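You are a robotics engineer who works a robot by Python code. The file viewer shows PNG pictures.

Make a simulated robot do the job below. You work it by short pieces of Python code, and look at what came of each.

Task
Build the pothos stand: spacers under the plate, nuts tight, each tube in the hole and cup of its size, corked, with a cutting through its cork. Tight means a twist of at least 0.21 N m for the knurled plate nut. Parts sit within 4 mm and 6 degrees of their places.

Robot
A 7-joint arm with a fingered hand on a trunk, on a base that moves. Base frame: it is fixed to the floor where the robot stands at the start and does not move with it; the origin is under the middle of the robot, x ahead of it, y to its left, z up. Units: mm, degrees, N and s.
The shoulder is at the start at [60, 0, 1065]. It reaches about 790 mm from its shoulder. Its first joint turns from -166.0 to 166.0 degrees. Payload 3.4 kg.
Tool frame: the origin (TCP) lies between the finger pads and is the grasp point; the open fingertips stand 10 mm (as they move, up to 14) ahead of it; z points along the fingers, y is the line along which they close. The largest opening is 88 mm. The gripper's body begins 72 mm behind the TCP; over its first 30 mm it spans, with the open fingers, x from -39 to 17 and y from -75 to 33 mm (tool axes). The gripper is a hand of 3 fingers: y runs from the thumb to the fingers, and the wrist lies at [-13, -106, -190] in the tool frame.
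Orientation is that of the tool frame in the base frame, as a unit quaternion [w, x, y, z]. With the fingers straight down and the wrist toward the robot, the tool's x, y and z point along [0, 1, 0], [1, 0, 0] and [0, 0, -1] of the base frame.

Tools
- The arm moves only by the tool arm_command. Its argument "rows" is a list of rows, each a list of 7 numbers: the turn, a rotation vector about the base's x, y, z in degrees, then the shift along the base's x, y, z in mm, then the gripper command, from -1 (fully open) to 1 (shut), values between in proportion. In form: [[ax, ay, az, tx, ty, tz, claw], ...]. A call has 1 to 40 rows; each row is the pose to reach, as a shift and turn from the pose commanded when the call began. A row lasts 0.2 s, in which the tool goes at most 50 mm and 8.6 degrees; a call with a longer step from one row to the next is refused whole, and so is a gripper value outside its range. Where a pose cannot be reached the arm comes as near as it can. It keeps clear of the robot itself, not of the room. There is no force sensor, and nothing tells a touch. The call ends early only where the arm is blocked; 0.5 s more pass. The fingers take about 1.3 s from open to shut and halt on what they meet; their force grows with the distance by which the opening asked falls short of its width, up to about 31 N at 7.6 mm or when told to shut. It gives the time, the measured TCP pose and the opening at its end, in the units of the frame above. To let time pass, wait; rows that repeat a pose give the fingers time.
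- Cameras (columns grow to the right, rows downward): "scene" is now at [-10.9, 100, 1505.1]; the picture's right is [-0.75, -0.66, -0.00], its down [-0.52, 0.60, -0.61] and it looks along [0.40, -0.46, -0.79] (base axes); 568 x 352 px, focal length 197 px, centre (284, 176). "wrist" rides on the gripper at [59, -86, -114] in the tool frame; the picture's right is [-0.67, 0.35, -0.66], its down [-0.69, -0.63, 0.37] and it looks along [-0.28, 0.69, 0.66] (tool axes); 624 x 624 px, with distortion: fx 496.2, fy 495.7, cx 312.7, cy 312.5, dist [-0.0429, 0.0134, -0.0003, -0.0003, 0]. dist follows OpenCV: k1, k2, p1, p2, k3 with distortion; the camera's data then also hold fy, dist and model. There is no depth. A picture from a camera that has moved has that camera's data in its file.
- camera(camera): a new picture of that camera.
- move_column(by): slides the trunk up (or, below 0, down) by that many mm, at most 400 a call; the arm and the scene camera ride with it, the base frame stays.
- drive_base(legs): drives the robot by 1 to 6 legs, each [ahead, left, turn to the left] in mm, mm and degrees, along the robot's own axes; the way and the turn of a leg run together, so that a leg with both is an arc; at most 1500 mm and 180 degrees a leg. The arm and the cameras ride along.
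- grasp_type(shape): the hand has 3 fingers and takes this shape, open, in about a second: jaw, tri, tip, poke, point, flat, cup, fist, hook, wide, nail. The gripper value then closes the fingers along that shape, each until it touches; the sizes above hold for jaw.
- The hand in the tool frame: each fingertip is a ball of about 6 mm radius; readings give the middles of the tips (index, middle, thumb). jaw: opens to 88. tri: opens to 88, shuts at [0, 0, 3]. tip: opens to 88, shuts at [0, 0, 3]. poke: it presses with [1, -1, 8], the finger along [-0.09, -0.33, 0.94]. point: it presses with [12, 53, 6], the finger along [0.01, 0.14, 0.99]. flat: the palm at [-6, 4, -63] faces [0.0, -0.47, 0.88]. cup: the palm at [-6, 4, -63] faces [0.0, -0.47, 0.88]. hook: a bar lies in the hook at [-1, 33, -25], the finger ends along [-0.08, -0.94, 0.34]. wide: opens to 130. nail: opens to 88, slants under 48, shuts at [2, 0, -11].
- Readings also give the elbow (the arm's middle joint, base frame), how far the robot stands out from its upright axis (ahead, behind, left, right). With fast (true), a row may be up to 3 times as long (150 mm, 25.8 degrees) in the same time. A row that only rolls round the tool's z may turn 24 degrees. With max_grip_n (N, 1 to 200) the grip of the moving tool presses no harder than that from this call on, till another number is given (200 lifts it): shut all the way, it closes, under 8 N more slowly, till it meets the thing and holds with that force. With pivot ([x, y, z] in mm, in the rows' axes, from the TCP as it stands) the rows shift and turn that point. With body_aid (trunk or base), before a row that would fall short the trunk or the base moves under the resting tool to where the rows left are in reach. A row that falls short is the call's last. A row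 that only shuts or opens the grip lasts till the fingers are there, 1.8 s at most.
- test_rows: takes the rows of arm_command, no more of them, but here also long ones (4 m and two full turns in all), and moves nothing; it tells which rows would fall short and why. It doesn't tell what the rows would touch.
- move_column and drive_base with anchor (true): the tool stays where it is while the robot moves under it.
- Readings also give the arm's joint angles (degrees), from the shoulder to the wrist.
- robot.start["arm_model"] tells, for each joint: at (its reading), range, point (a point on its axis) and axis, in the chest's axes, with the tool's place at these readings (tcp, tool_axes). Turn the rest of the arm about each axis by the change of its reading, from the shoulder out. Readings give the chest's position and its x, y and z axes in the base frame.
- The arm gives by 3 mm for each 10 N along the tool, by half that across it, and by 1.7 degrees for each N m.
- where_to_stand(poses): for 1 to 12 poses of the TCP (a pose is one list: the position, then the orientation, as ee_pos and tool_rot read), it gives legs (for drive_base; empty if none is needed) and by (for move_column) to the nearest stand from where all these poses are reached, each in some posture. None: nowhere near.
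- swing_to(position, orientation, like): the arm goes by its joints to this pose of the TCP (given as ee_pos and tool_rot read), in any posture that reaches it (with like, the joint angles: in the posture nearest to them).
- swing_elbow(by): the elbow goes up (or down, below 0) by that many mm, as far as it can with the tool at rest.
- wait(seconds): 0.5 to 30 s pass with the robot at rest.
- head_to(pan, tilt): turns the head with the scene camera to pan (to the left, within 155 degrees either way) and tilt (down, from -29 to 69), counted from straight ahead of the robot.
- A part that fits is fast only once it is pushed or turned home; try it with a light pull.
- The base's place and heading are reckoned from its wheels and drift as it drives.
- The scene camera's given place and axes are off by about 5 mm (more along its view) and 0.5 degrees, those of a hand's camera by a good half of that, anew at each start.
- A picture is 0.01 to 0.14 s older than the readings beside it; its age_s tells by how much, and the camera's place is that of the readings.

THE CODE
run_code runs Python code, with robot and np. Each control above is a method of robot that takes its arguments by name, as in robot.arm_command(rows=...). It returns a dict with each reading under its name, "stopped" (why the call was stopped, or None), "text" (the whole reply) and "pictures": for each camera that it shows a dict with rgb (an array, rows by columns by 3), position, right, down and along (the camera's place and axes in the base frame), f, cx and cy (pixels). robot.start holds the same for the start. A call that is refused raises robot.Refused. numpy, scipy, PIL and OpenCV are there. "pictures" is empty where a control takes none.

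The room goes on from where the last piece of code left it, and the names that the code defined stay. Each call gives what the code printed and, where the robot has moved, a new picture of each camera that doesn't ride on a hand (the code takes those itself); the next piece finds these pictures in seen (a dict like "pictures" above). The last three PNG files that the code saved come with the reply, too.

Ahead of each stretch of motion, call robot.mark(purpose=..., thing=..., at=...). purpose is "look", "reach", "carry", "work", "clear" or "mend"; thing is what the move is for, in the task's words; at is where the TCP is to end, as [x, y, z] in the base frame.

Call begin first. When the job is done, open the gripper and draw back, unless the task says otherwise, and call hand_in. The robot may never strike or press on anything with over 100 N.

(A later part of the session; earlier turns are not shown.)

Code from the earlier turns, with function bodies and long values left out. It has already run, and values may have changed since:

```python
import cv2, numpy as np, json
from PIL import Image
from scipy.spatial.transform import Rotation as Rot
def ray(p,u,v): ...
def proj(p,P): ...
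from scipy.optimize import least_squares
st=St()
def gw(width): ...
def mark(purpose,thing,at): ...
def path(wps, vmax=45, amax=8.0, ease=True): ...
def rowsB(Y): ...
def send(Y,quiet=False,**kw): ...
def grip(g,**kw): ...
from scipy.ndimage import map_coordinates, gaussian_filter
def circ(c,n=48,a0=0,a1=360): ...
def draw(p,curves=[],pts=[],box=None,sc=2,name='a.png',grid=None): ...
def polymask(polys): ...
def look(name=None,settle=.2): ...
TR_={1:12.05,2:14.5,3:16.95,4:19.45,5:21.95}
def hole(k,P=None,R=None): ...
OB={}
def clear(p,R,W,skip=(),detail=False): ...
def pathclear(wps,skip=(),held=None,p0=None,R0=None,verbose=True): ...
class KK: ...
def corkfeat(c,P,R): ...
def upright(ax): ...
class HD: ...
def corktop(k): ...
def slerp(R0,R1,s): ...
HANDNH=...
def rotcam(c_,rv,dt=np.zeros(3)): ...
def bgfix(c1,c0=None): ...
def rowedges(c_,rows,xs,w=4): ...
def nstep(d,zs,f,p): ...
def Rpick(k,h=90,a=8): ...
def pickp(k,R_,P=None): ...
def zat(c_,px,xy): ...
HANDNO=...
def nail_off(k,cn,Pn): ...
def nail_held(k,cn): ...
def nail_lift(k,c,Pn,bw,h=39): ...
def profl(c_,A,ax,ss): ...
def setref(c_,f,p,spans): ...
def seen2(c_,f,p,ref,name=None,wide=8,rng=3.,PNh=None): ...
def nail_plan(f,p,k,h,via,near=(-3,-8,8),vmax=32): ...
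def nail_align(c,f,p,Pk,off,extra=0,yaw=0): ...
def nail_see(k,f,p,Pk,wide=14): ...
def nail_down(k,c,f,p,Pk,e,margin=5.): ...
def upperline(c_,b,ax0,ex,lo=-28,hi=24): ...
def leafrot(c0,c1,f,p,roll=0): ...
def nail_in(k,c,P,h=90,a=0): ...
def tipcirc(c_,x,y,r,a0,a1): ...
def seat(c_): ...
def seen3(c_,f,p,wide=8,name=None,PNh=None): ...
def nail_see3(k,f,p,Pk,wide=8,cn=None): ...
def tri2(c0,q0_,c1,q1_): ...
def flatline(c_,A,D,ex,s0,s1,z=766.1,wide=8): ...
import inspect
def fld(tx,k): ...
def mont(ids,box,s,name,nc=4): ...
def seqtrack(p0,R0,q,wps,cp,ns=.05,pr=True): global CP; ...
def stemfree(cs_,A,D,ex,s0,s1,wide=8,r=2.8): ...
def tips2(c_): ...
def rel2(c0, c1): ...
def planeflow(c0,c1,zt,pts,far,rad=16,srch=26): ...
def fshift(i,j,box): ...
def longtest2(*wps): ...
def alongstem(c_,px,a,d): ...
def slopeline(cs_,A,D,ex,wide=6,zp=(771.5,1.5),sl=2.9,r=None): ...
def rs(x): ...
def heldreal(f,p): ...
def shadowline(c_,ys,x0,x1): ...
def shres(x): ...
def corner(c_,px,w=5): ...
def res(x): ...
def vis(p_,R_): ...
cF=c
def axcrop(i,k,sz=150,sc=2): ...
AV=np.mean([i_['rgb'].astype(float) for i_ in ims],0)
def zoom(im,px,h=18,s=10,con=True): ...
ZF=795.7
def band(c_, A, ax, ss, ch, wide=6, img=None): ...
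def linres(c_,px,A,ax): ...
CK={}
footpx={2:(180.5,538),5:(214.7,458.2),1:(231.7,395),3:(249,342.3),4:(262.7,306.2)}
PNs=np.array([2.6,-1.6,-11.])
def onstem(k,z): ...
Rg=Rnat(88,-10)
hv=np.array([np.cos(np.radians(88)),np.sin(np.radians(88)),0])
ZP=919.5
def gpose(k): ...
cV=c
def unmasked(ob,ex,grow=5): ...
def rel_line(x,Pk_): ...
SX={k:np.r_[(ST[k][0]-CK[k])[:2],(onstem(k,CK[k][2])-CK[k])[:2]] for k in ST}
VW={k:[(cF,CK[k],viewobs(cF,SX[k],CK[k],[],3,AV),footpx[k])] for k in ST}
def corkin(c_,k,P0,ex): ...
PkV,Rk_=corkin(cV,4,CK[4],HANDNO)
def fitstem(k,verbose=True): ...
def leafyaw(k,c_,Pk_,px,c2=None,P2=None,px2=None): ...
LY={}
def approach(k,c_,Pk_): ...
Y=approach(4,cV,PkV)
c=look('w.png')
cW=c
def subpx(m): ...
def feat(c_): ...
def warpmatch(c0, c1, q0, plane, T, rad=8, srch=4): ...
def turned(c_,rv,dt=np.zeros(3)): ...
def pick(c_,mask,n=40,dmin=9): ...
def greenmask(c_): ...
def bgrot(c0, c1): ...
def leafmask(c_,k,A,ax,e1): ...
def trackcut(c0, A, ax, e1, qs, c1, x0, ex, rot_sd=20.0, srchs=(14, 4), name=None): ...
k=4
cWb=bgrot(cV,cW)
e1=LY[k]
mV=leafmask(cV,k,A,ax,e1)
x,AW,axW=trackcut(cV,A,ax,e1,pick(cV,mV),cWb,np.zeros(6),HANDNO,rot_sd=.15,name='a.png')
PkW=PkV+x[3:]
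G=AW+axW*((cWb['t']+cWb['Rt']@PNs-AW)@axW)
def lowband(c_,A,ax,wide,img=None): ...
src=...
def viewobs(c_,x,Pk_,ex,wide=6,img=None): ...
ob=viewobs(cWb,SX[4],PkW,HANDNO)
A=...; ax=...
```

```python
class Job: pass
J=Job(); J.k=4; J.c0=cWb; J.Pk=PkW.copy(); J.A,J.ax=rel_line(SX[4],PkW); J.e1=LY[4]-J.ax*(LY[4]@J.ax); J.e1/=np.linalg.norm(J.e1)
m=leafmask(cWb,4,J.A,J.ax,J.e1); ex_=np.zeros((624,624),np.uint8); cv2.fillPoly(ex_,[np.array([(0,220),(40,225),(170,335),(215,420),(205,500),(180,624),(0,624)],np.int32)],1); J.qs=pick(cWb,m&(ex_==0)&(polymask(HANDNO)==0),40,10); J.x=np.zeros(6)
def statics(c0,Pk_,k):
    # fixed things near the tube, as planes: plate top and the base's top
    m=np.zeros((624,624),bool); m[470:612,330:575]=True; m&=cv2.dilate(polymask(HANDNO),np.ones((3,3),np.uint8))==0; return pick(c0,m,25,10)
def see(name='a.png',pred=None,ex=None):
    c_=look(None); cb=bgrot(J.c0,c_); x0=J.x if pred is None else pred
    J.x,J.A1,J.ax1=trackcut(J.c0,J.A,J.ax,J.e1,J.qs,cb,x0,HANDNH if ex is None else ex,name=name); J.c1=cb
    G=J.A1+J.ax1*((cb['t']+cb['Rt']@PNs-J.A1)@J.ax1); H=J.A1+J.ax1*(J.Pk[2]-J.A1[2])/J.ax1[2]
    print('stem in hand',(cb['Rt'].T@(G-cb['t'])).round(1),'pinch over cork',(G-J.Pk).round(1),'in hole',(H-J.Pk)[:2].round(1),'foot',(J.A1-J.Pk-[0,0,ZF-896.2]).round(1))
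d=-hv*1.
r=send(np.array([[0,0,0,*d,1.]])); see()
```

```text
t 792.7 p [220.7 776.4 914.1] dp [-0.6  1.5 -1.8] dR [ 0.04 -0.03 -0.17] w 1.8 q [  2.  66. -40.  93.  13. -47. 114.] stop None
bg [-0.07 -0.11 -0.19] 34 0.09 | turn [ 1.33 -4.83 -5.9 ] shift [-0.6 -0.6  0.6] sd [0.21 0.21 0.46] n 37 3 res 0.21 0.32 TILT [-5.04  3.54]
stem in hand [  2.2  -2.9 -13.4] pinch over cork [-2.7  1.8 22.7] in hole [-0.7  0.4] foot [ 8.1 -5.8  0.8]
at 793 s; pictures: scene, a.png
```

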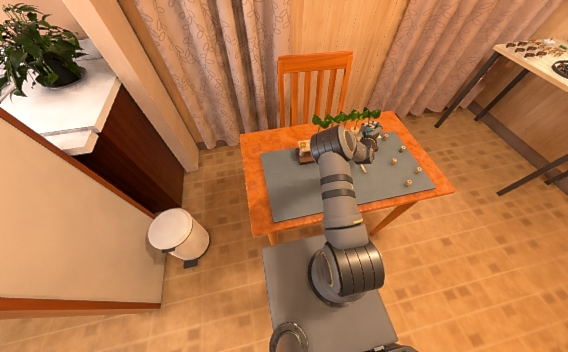

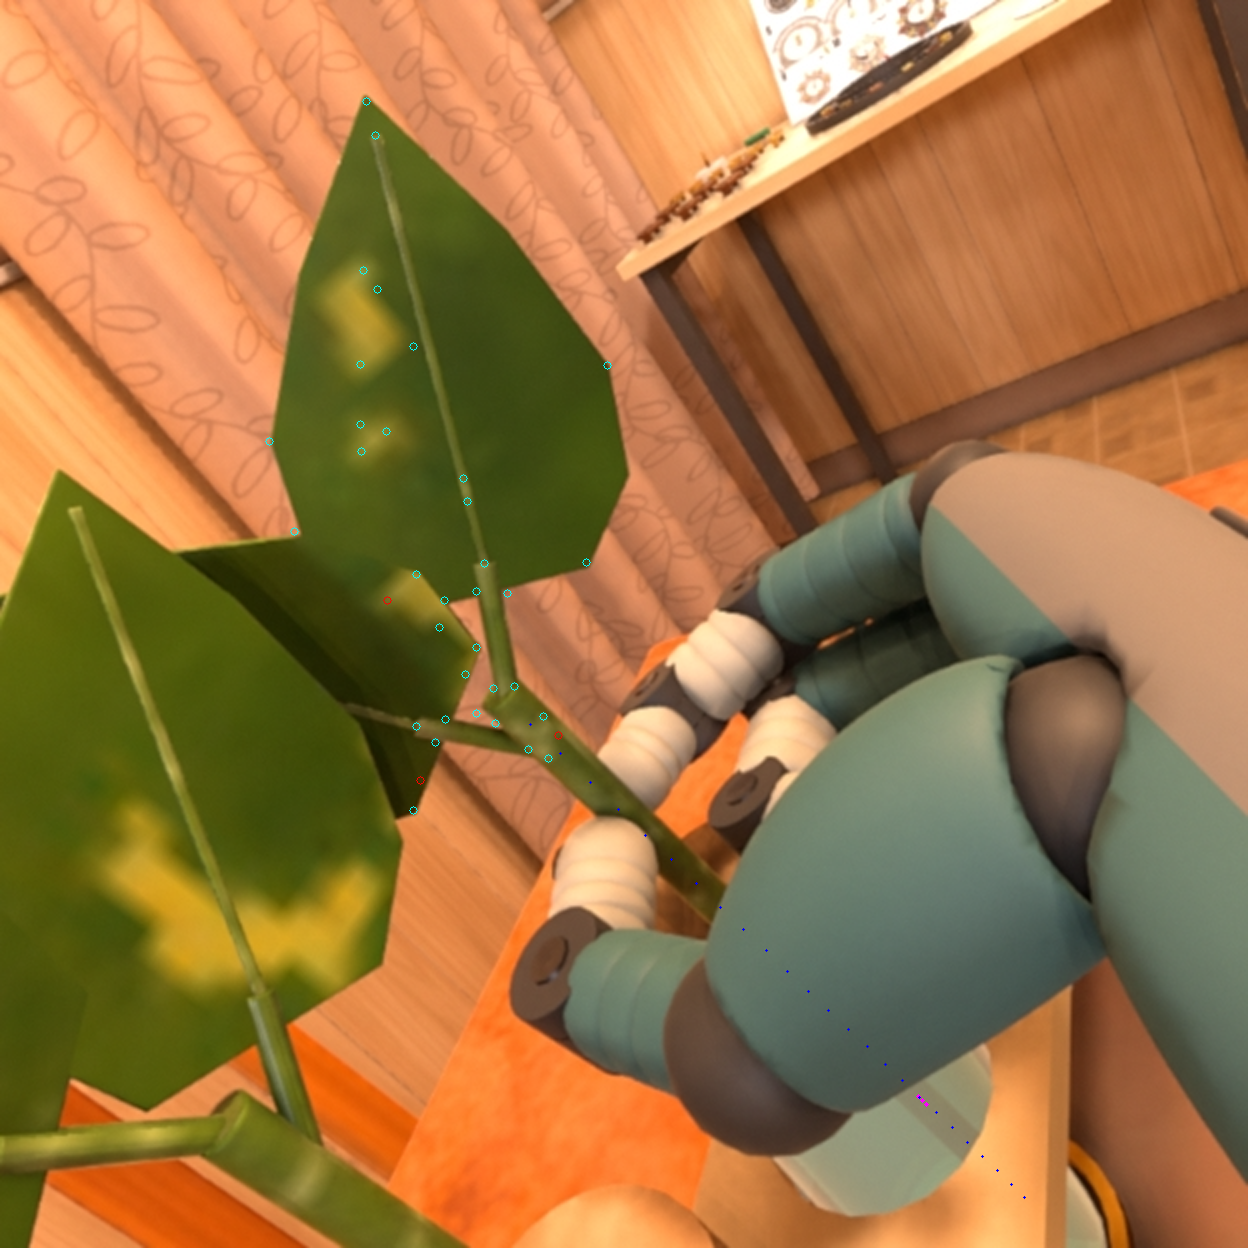

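```python
def right_rows(gain=1.,zf=1.0,bias=(0,0)):
    cb=J.c1; Rf=upright(J.ax1); rv=np.degrees(Rot.from_matrix(Rf).as_rotvec())*gain; Rf=Rot.from_rotvec(np.radians(rv)).as_matrix()
    H=J.A1+J.ax1*(J.Pk[2]-J.A1[2])/J.ax1[2]; Ht=J.Pk+[*bias,zf-(J.A1[2]-(J.Pk[2]+ZF-896.2))]; d=Ht+Rf@(cb['t']-H)-cb['t']
    print('rv',rv.round(1),'d',d.round(1),clear(st.p+d,Rf@st.R,3,['pl%d'%J.k],True),clear(st.p+d,Rf@st.R,3,[n for n in OB if n.startswith('pl') and n!='plate'],True))
    x=np.r_[np.degrees((Rot.from_matrix(Rf)*Rot.from_rotvec(np.radians(J.x[:3]))).as_rotvec()),Ht-(J.A+J.ax*100.5)]
    ws=(.4,.85,1) if np.linalg.norm(rv)>2.5 else (.6,1)
    return np.array([[*(rv*w),*(d*w),1.] for w in ws]),x
Y,xp=right_rows(); r=send(Y); see(pred=xp)
```

```text
rv [3.6 5.  0. ] d [ 2.3 -1.6  0.8] (4.6, 'k4', 'mprox') (4.6, 'k4', 'mprox')
t 793.9 p [224.7 774.5 915.5] dp [ 1.1  1.2 -1.2] dR [ 0.11 -0.11 -0.26] w 1.7 q [  4.  66. -39.  93.  11. -47. 120.] stop None
bg [-0.08 -0.09 -0.11] 27 0.27 | turn [ 3.75 -0.28 -6.1 ] shift [ 2.1 -1.7  1.2] sd [0.24 0.25 0.44] n 35 2 res 0.19 0.35 TILT [-0.63  0.9 ]
stem in hand [  2.2  -2.9 -13.4] pinch over cork [ 1.7 -0.3 23.6] in hole [ 2.  -0.6] foot [ 3.1 -2.2  0.9]
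at 794 s; pictures: scene, a.png
```

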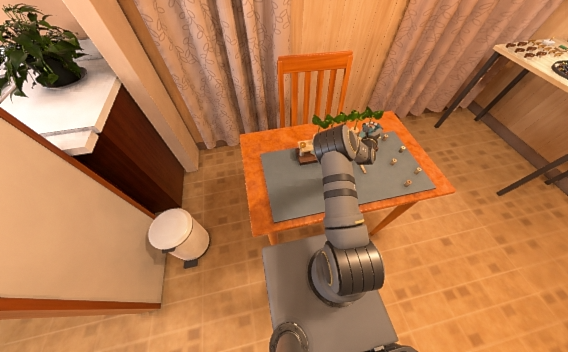

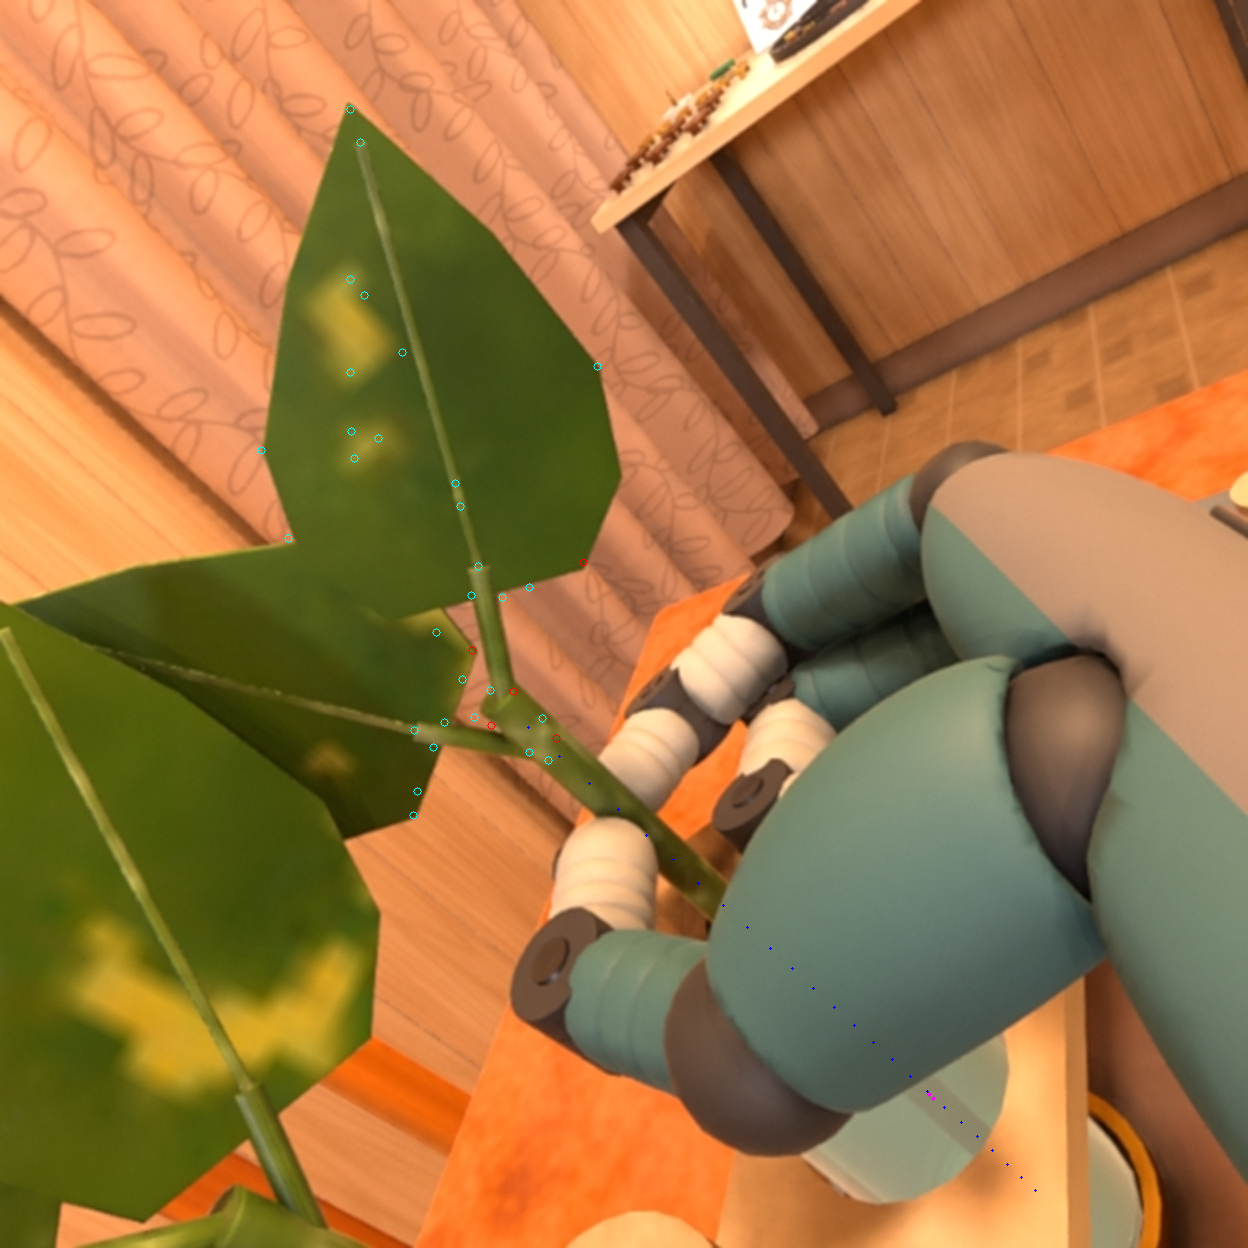

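```python
def staticpts(k,Pk_):
    o=Pk_-corktop(k); o[2]=Pk_[2]-896.2; th=np.radians(np.arange(0,360,6.)); X=[];Tn=[]
    def ring(C,r): X.append(C+r*np.c_[np.cos(th),np.sin(th),0*th]); Tn.append(np.c_[-np.sin(th),np.cos(th),0*th])
    for j in (1,2,3,4,5):
        if abs(hole(j)[0]-hole(k)[0])<130: ring(corktop(j)+o+[0,0,.5],TR_[j]+1.3); ring(hole(j)+o,TR_[j]+.5); ring(hole(j)+o+[0,0,-53.5],TR_[j]+4)
    us=np.arange(-60,110,4.)
    for dv,z in ((-31.5,848.3),(31.5,848.3),(-48.5,790.5)): X.append(np.c_[hole(k)[0]+us,np.full(len(us),hole(k)[1]+dv),np.full(len(us),z)]+o); Tn.append(np.tile([1.,0,0],(len(us),1)))
    return np.vstack(X),np.vstack(Tn)
HTIGHT=[[(236,535),(258,475),(262,425),(300,420),(305,360),(345,300),(395,250),(455,215),(520,215),(623,245),(623,600),(548,495),(520,520),(430,566),(410,590),(365,592),(335,572),(290,574)]]
def staticshift(c0,c1,k,Pk_,name=None):
    X,Tn=staticpts(k,Pk_); M=cv2.dilate(polymask(HTIGHT),np.ones((13,13),np.uint8)); G0,G1=[cv2.dilate(greenmask(c_).astype(np.uint8),np.ones((15,15),np.uint8)) for c_ in (c0,c1)]; dt=np.zeros(3); I0=np.log(c0['rgb'].astype(float)+15); I1=np.log(c1['rgb'].astype(float)+15)
    ok=(X-c0['position'])@c0['along']>50; X,Tn=X[ok],Tn[ok]
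    def nrm(c_): q=proj(c_,X); t_=proj(c_,X+Tn*.2)-q; t_/=np.linalg.norm(t_,axis=1)[:,None]; return q,np.c_[t_[:,1],-t_[:,0]]
    q0,n0=nrm(c0)
    for sr in (9,3):
        q1,n1=nrm(turned(c1,[0,0,0],dt)); O=[]
        for i in range(len(X)):
            if min(q0[i].min(),q1[i].min())<10 or max(q0[i].max(),q1[i].max())>613: continue
            a,b=q0[i].astype(int),q1[i].astype(int)
            if M[a[1],a[0]] or M[b[1],b[0]] or G0[a[1],a[0]] or G1[b[1],b[0]]: continue
            pr=lambda I,q,n,s_:np.stack([map_coordinates(I[...,j],[q[1]+s_*n[1],q[0]+s_*n[0]],order=1,mode='nearest') for j in range(3)],1)
            g0=np.diff(pr(I0,q0[i],n0[i],np.arange(-7,7.01,.25)),axis=0); g1=np.diff(pr(I1,q1[i],n1[i],np.arange(-7-sr,7.01+sr,.25)),axis=0)
            if np.abs(g0).max()<.012: continue
            cc=np.array([(g0*g1[j:j+len(g0)]).sum()/np.sqrt((g0**2).sum()*(g1[j:j+len(g0)]**2).sum()+1e-12) for j in range(len(g1)-len(g0)+1)]); j=cc.argmax()
            if cc[j]>.88 and 0<j<len(cc)-1: O.append((i,q1[i]+n1[i]*(j*.25-sr)))
        ii=[o[0] for o in O]; E=np.array([o[1] for o in O]); so=least_squares(lambda x:np.r_[((proj(turned(c1,[0,0,0],x),X[ii])-E)*n1[ii]).sum(1)/.5,x/1.],dt,loss='cauchy'); dt=so.x
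    print('hand really',dt.round(1),'n',len(O),'res',(np.median(np.abs(so.fun))*.5).round(2),'sd',np.sqrt(np.diag(np.linalg.inv(so.jac.T@so.jac))).round(2))
    if name: draw(c1,[],[E],box=(200,300,624,624),sc=3,name=name)
    return dt
def fixpose(name=None):
    dt=staticshift(J.c0,J.c1,J.k,J.Pk,name); J.c1=turned(J.c1,[0,0,0],dt); J.A1=J.A1+dt; J.x[3:]+=dt; cb=J.c1
    G=J.A1+J.ax1*((cb['t']+cb['Rt']@PNs-J.A1)@J.ax1); H=J.A1+J.ax1*(J.Pk[2]-J.A1[2])/J.ax1[2]
    print('=> in hand',(cb['Rt'].T@(G-cb['t'])).round(1),'pinch over cork',(G-J.Pk).round(1),'in hole',(H-J.Pk)[:2].round(1),'FOOT',(J.A1-J.Pk-[0,0,ZF-896.2]).round(1))
fixpose('b.png')
```

```text
hand really [-0.8 -0.3 -0.2] n 15 res 0.21 sd [0.3  0.33 0.71]
=> in hand [  2.2  -2.9 -13.4] pinch over cork [ 1.  -0.5 23.4] in hole [ 1.2 -0.9] FOOT [ 2.3 -2.5  0.7]
at 794 s; pictures: b.png
```

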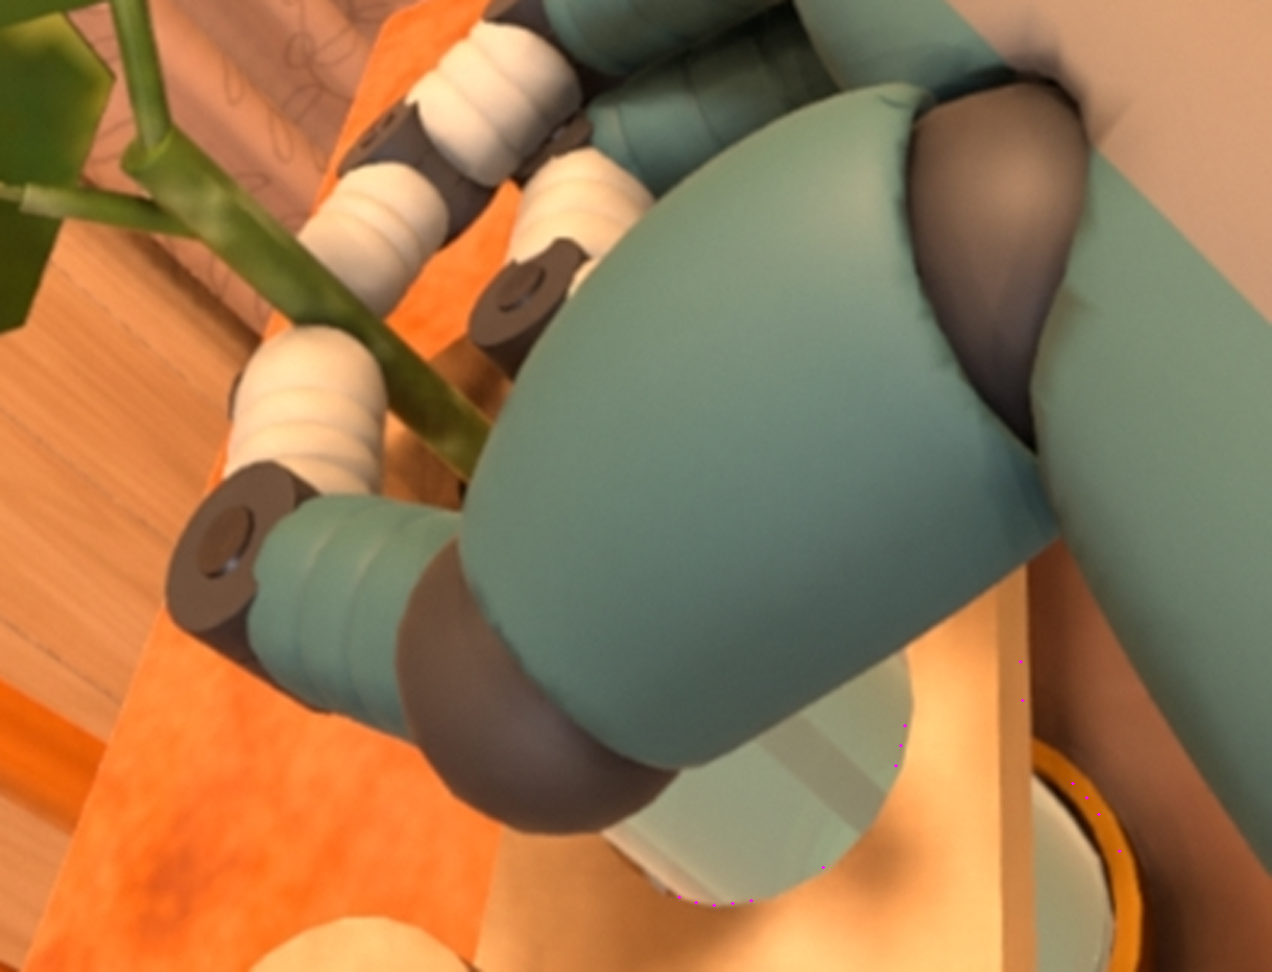

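```python
Y,xp=right_rows(zf=.6); r=send(Y); see(pred=xp); fixpose()
```

```text
rv [0.9 0.6 0. ] d [-1.   0.6  0.1] (3.5, 'k4', 'mprox') (3.5, 'k4', 'mprox')
t 794.5 p [224.6 774.5 915. ] dp [ 2.   0.7 -1.8] dR [-0.11  0.04 -0.33] w 1.7 q [  4.  66. -39.  93.  11. -48. 121.] stop None
bg [-0.23 -0.12 -0.11] 27 0.16 | turn [ 4.25  0.34 -6.47] shift [ 0.8 -1.7  0.3] sd [0.22 0.22 0.44] n 33 3 res 0.18 0.29 TILT [-0.02  0.36]
stem in hand [  2.2  -2.9 -13.4] pinch over cork [ 0.7 -0.5 22.7] in hole [ 0.7 -0.6] foot [ 0.7 -1.2  0. ]
hand really [ 0.1 -0.3  0.2] n 14 res 0.16 sd [0.28 0.29 0.66]
=> in hand [  2.2  -2.9 -13.4] pinch over cork [ 0.8 -0.7 22.9] in hole [ 0.8 -0.9] FOOT [ 0.8 -1.5  0.2]
at 794 s; pictures: scene, a.png
```

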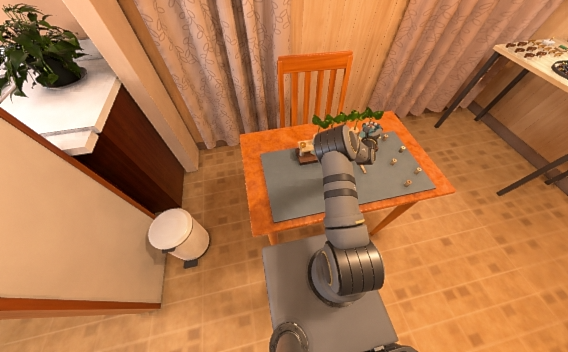

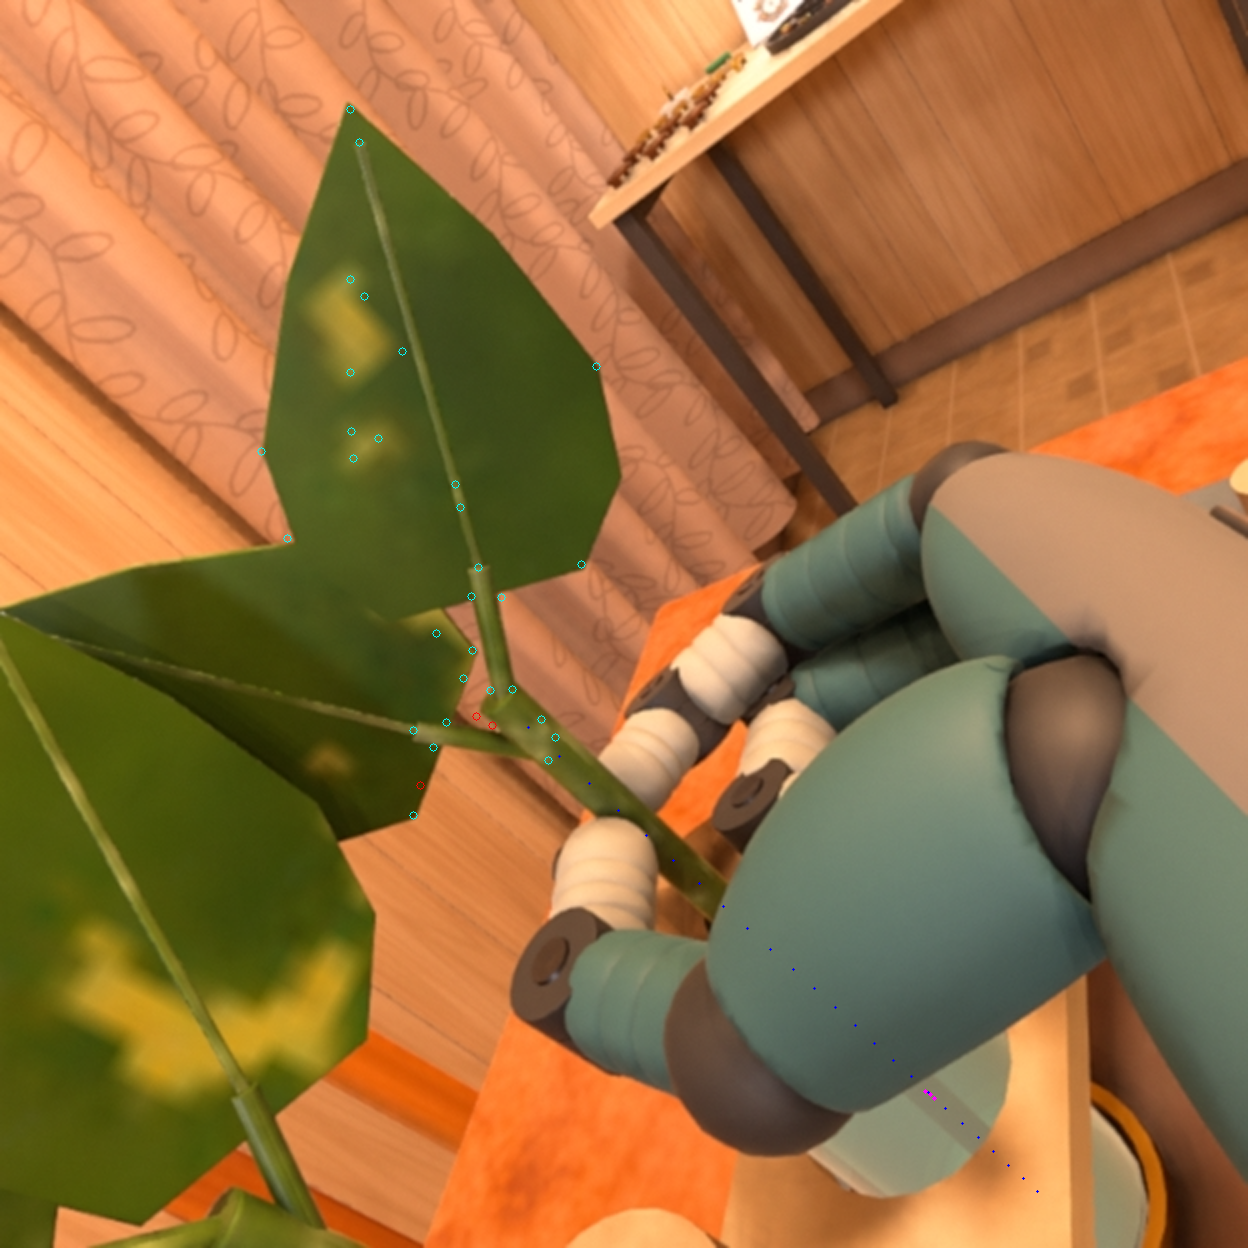

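```python
r=grip(gw(20)); see(pred=J.x,ex=HANDNO); fixpose()
```

```text
t 795.9 p [224.5 774.6 915.2] dp [ 1.8  0.7 -1.6] dR [-0.13  0.13 -0.26] w 20.3 q [  4.  66. -39.  93.  11. -48. 121.] stop None
bg [-0.04  0.04 -0.1 ] 25 0.16 | turn [ 4.49  0.01 -5.78] shift [-0.1 -0.6  0.3] sd [0.21 0.19 0.56] n 31 21 res 0.15 0.17 TILT [-0.39  0.14]
stem in hand [  2.2  -4.  -12.6] pinch over cork [-0.4  0.5 22.9] in hole [-0.3  0.5] foot [ 0.4  0.2 -0. ]
hand really [ 0.1 -0.3  0.1] n 16 res 0.21 sd [0.29 0.31 0.68]
=> in hand [  2.2  -4.  -12.6] pinch over cork [-0.3  0.2 23. ] in hole [-0.1  0.2] FOOT [ 0.6 -0.1  0.1]
at 796 s; pictures: scene, a.png
```

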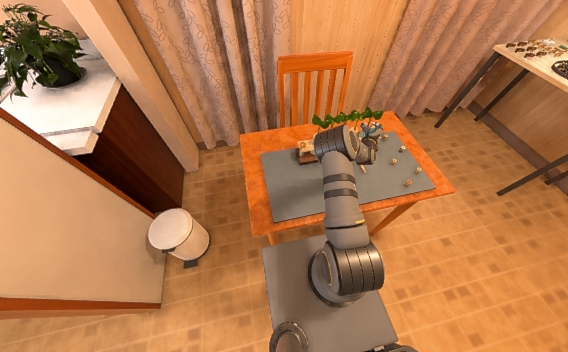

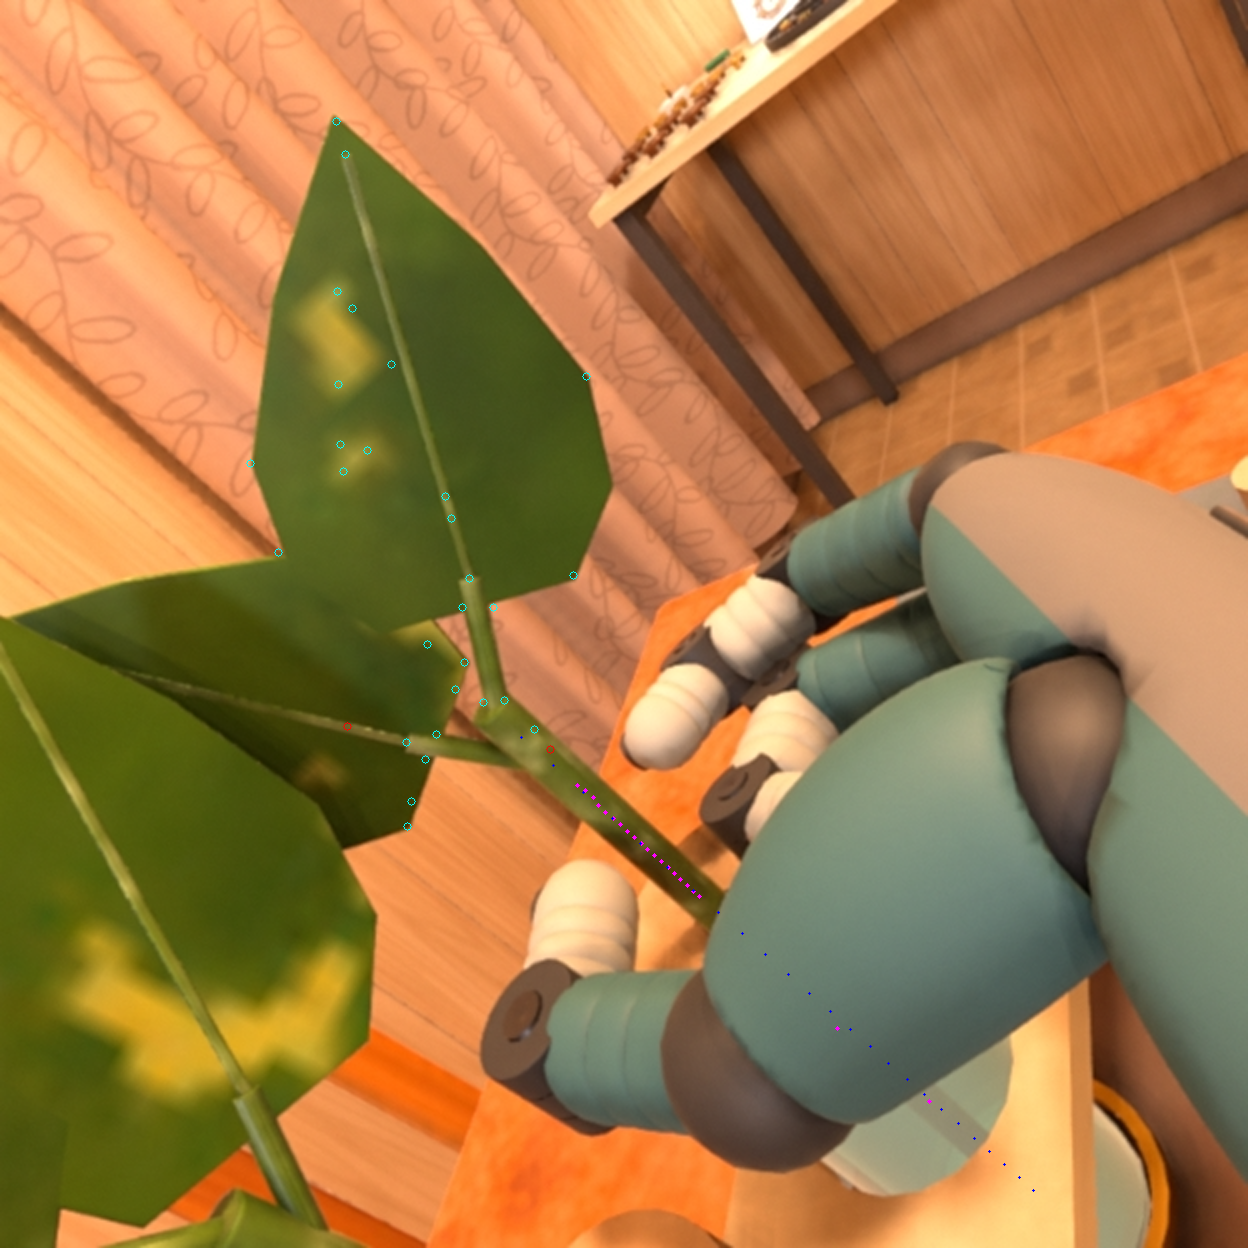

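```python
PNs=np.array([2.4,-2.6,-10.4]); DONE={4:(J.A1-J.Pk,J.ax1.copy())}
def nexthover(k,side):
    hp_=gpose(k)-hv*44+[0,0,2.5]; wps=[(st.p-hv*30+[0,0,.5],st.R,st.g),((st.p+hp_)/2*[1,0,1]+[side*4,hp_[1]-10,0],slerp(st.R,Rg,.6),st.g),(hp_,Rg,st.g)]
    print(pathclear(wps,skip=('pl%d'%J.k,'k%d'%J.k))); Y=path(wps,vmax=26); Y[:,6]=st.g; assert robot.test_rows(rows=rowsB(Y))['text'].startswith('every'); return Y
Y=nexthover(3,1); mark('mend','second cutting from the right: set it straight',gpose(3))
r=send(Y); c=look('w.png'); cV=c
```

```text
hand (10.6, 'pl3', 'tmid', [223.0, 766.0, 917.0]) | held None
10.6
t 797.6 p [162.  732.8 915.2] dp [-1.9 -0.6 -2.6] dR [ 0.04 -0.04 -0.33] w 20.3 q [ -8.  59. -40. 112.  17. -55. 112.] stop None
at 798 s; pictures: scene, w.png
```

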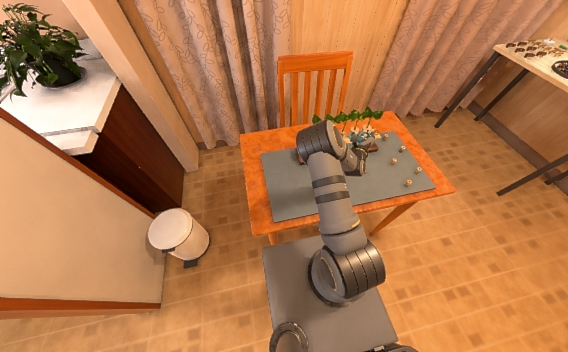

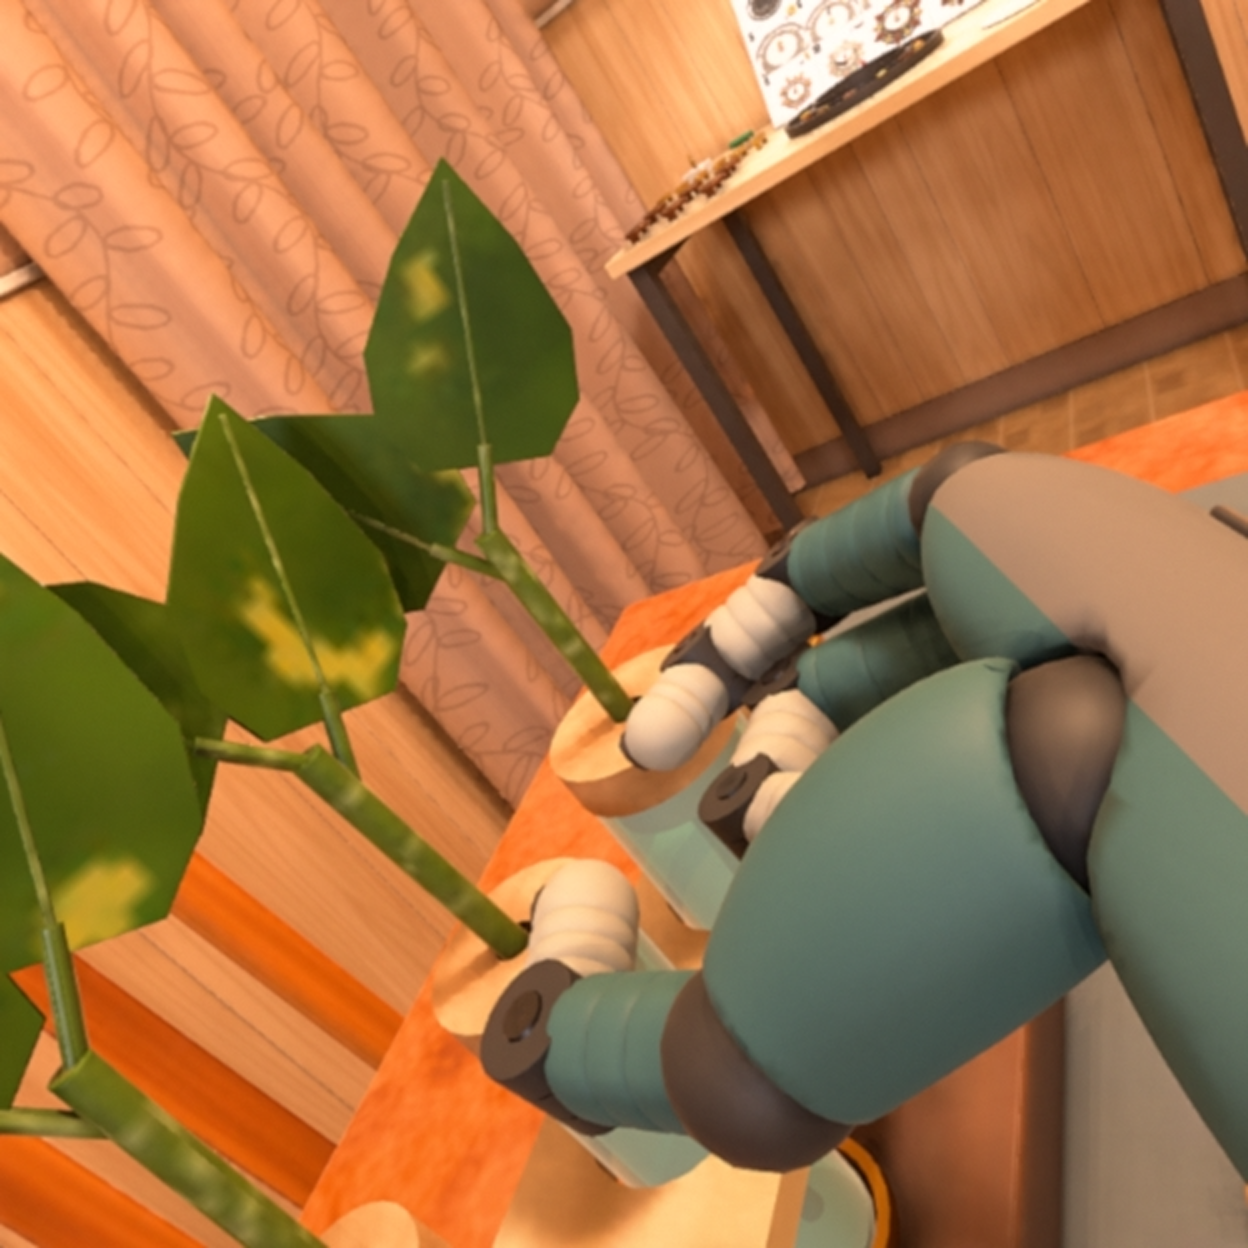

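```python
def hoverfit(k,cV,fpx_,tipV,tipF):
    PkV,Rk_=corkin(cV,k,CK[k]+[0,-1,.5],HANDNO)
    VW[k]=[(cF,CK[k],viewobs(cF,SX[k],CK[k],[],3,AV),footpx[k]),(cV,PkV,viewobs(cV,SX[k],PkV,HANDNO),fpx_)]; fitstem(k); A,ax=rel_line(SX[k],PkV); print('foot px',proj(cV,A)[0].round(1))
    LY[k]=leafyaw(k,cV,PkV,tipV,cF,CK[k],tipF); KK.ids=(0,1); X,_,i_=corkfeat(cV,PkV,Rk_)
    draw(cV,[PkV+X[i_>=0]@Rk_.T,circ([*A,2.8],12)],[np.array([o[1] for o in VW[k][1][2]])],box=(140,360,460,624),sc=4,name='a.png'); return PkV
PkV=hoverfit(3,cV,(405.5,603.5),(107,197.5),(122.5,119.5)); Y=approach(3,cV,PkV)
```

```text
P [162.71 763.99 896.46] yaw -0.0 tilt [-0.4 -0. ] sd [0.4 0.7 0.4 0.4 0.3 0.6] [(0, 16, 0.15), (1, 1, 0.17), (3, 3, 0.25)]
3 foot [ 3.  -4.6] in hole [-0.1  1.2] tilt [-1.74  3.3 ] sd [0.47 0.48] max res 5.1 [42, 24]
foot px [404.9 605.3]
leaf point L 197.8 radius 32.9 yaw -8.6 gap 0.5
d [ 1.5 43.4 -1.3] (6.2, 'pl1', 'tmid')
at 798 s; pictures: a.png
```

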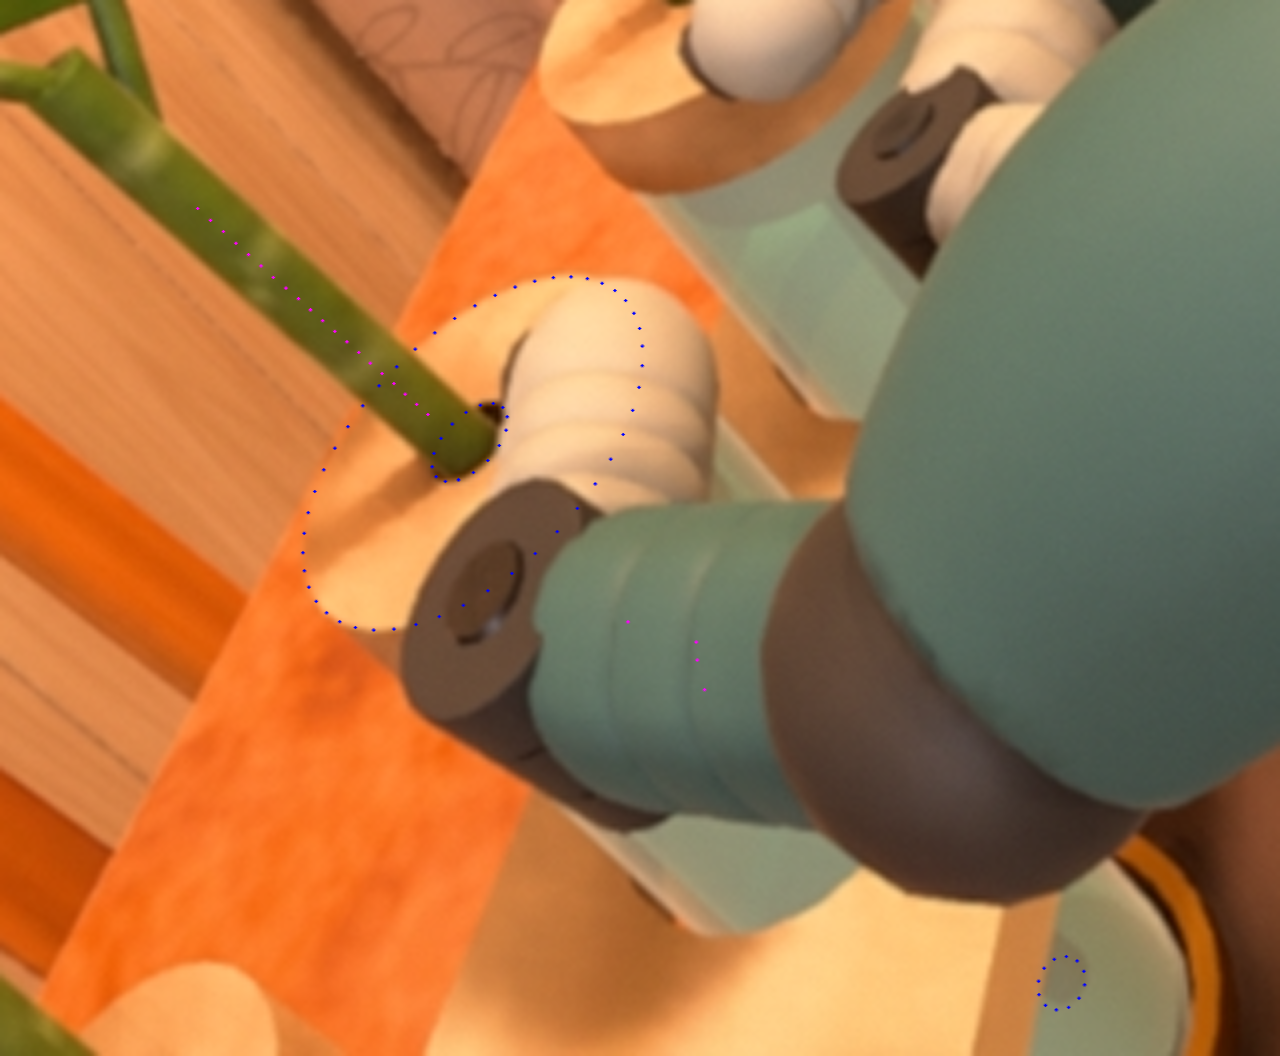

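```python
_low=lowband; MT=cv2.dilate(polymask(HTIGHT),np.ones((7,7),np.uint8))
def lowband(c_,A,ax,wide,img=None):
    o=_low(c_,A,ax,wide,img)
    return o if c_['i']==cF['i'] else [a for a in o if MT[int(a[1][1]),int(a[1][0])]==0]
PkV=hoverfit(3,cV,(405.5,603.5),(107,197.5),(122.5,119.5)); Y=approach(3,cV,PkV); r=send(Y); cW=look(None)
def gripfit(k,cV,PkV,cW,exV,exW):
    def pm(polys):
        m=np.zeros((624,624),np.uint8)
        for p_ in polys: cv2.fillPoly(m,[np.array(p_,np.int32)],1)
        return m==0
    cWb=bgrot(cV,cW); A,ax=rel_line(SX[k],PkV); e1=LY[k]
    x,AW,axW=trackcut(cV,A,ax,e1,pick(cV,leafmask(cV,k,A,ax,e1)&pm(exV)),cWb,np.zeros(6),HANDNO,rot_sd=.15,name='a.png'); PkW=PkV+x[3:]
    VW[k]=VW[k][:2]+[(cWb,PkW,viewobs(cWb,SX[k],PkW,HANDNO),None)]; fitstem(k)
    J.k=k; J.c0=cWb; J.Pk=PkW.copy(); J.A,J.ax=rel_line(SX[k],PkW); J.e1=LY[k]-J.ax*(LY[k]@J.ax); J.e1/=np.linalg.norm(J.e1); J.x=np.zeros(6)
    J.qs=pick(cWb,leafmask(cWb,k,J.A,J.ax,J.e1)&pm(exW)&(polymask(HANDNO)==0),40,10)
    G=J.A+J.ax*((cWb['t']+cWb['Rt']@PNs-J.A)@J.ax); J.inh=cWb['Rt'].T@(G-cWb['t']); print('stem in hand',J.inh.round(2),'pinch over cork',(G-PkW).round(1),len(J.qs))
exV=[[(0,270),(30,285),(100,360),(110,415),(90,465),(0,490)]]
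gripfit(3,cV,PkV,cW,exV,[])
```

```text
P [162.71 763.99 896.46] yaw -0.0 tilt [-0.4 -0. ] sd [0.4 0.7 0.4 0.4 0.3 0.6] [(0, 16, 0.15), (1, 1, 0.17), (3, 3, 0.25)]
3 foot [ 3.8 -4.8] in hole [-0.3  0.6] tilt [-2.34  3.09] sd [0.51 0.48] max res 0.7 [43, 20]
foot px [405.7 603.3]
leaf point L 197.5 radius 34.0 yaw -6.7 gap 0.5
d [ 1.  42.7 -1.3] (5.9, 'pl1', 'tmid')
t 798.8 p [164.9 776.6 914.1] dp [ 0.   0.5 -2.4] dR [ 0.04 -0.04 -0.33] w 20.3 q [ -7.  63. -40. 101.  21. -48. 109.] stop None
bg [-0.06 -0.1  -0.17] 34 0.4 | turn [-0.01 -0.03 -0.13] shift [-0.6 -1.  -0.4] sd [0.11 0.09 0.22] n 33 22 res 0.3 0.07 TILT [-2.36  3.1 ]
3 foot [ 4.  -4.9] in hole [-0.3  0.6] tilt [-2.43  3.13] sd [0.43 0.45] max res 0.7 [43, 20, 21]
stem in hand [  2.04  -4.01 -12.87] pinch over cork [-1.3  1.8 22.7] 40
at 799 s; pictures: scene, a.png
```

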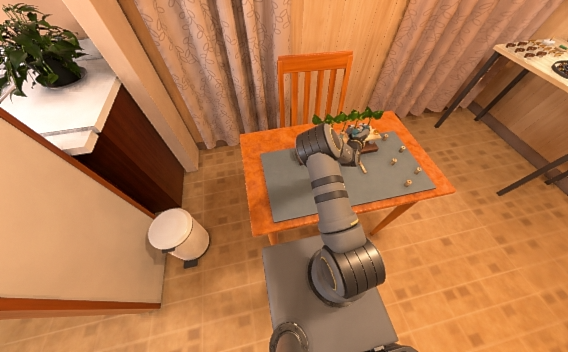

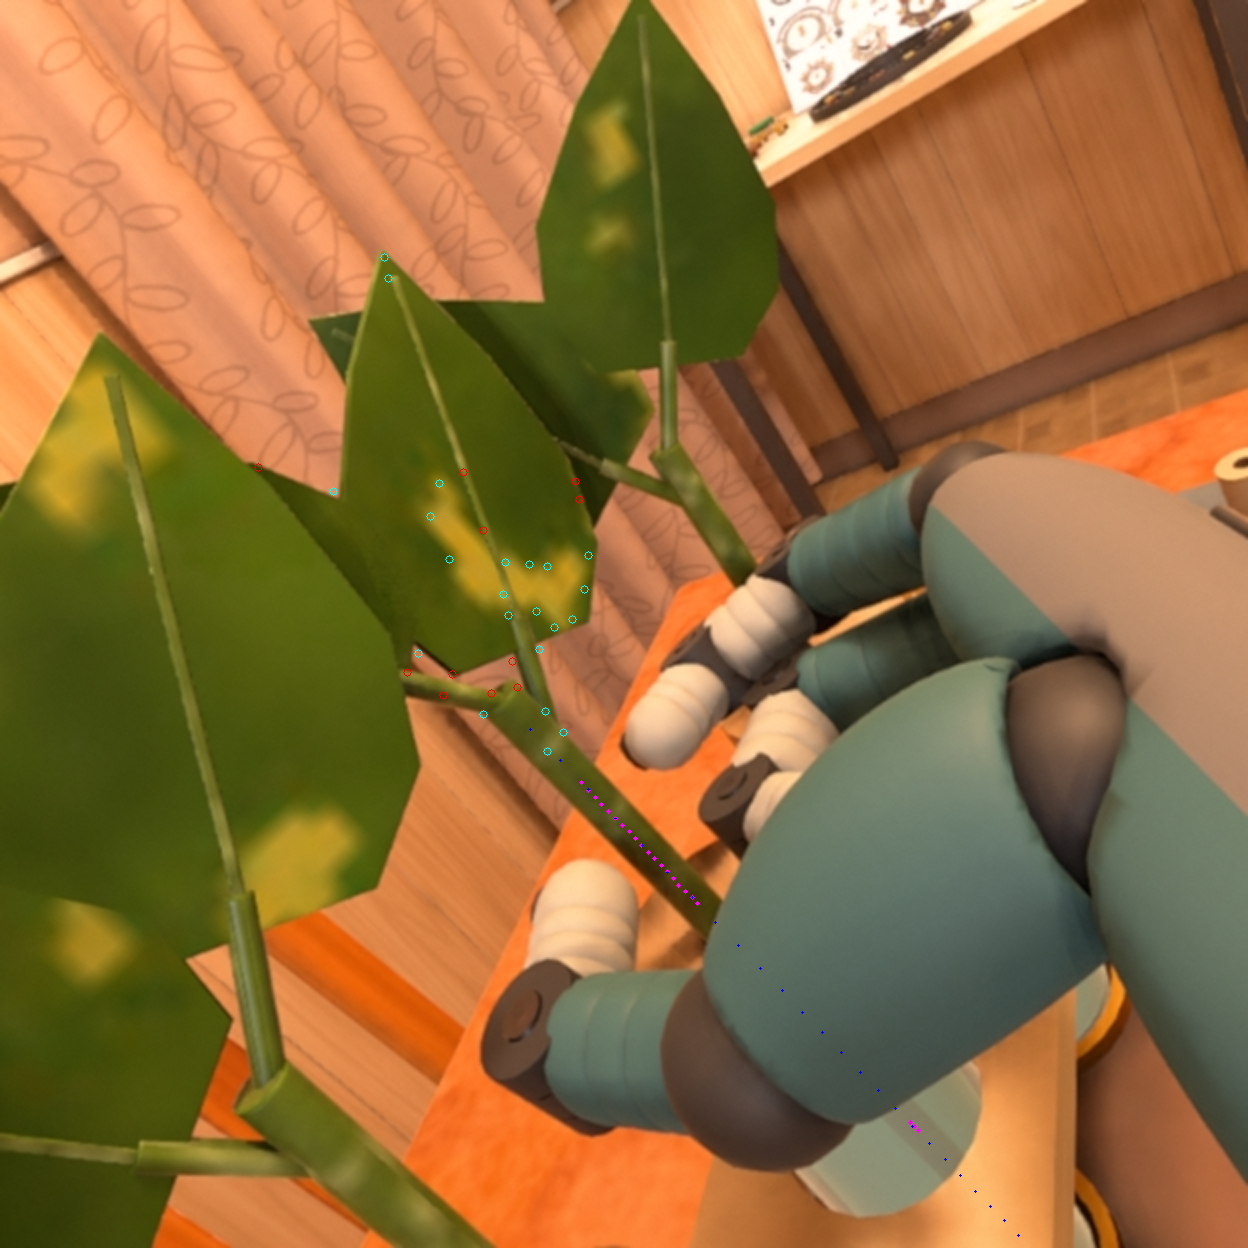

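```python
def setqs(polys):
    m=np.zeros((624,624),np.uint8)
    for p_ in polys: cv2.fillPoly(m,[np.array(p_,np.int32)],1)
    J.qs=pick(J.c0,leafmask(J.c0,J.k,J.A,J.ax,J.e1)&(cv2.dilate(m,np.ones((15,15),np.uint8))==0)&(polymask(HANDNO)==0),45,8); print(len(J.qs))
setqs([[(50,165),(130,235),(200,320),(212,385),(190,447),(0,480),(0,245)],[(222,148),(335,148),(335,262),(304,262),(282,218)],[(150,152),(176,152),(168,192)]])
r=grip(1.); see(pred=np.array([0,-2.5,0,.3,0,0])); fixpose()
```

```text
45
t 800.5 p [164.4 776.9 914.5] dp [-0.5  0.8 -2. ] dR [ 0.04 -0.04 -0.33] w 0.7 q [ -7.  63. -40. 101.  21. -48. 109.] stop None
bg [-0.05 -0.09 -0.16] 51 0.09 | turn [ 6.69 -6.47 -2.44] shift [10.7 12.7 -3.6] sd [0.7  0.5  0.78] n 3 10 res 0.02 0.17 TILT [-8.86 -3.28]
stem in hand [ 5.   3.3 -3.3] pinch over cork [ 6.  11.7 24.3] in hole [ 9.8 13.1] foot [25.9 19.1 -2.5]
hand really [-0.2 -0.1  0.4] n 42 res 0.2 sd [0.25 0.22 0.51]
=> in hand [ 5.   3.3 -3.3] pinch over cork [ 5.8 11.6 24.7] in hole [ 9.6 13.1] FOOT [25.7 19.  -2.1]
at 800 s; pictures: scene, a.png
```

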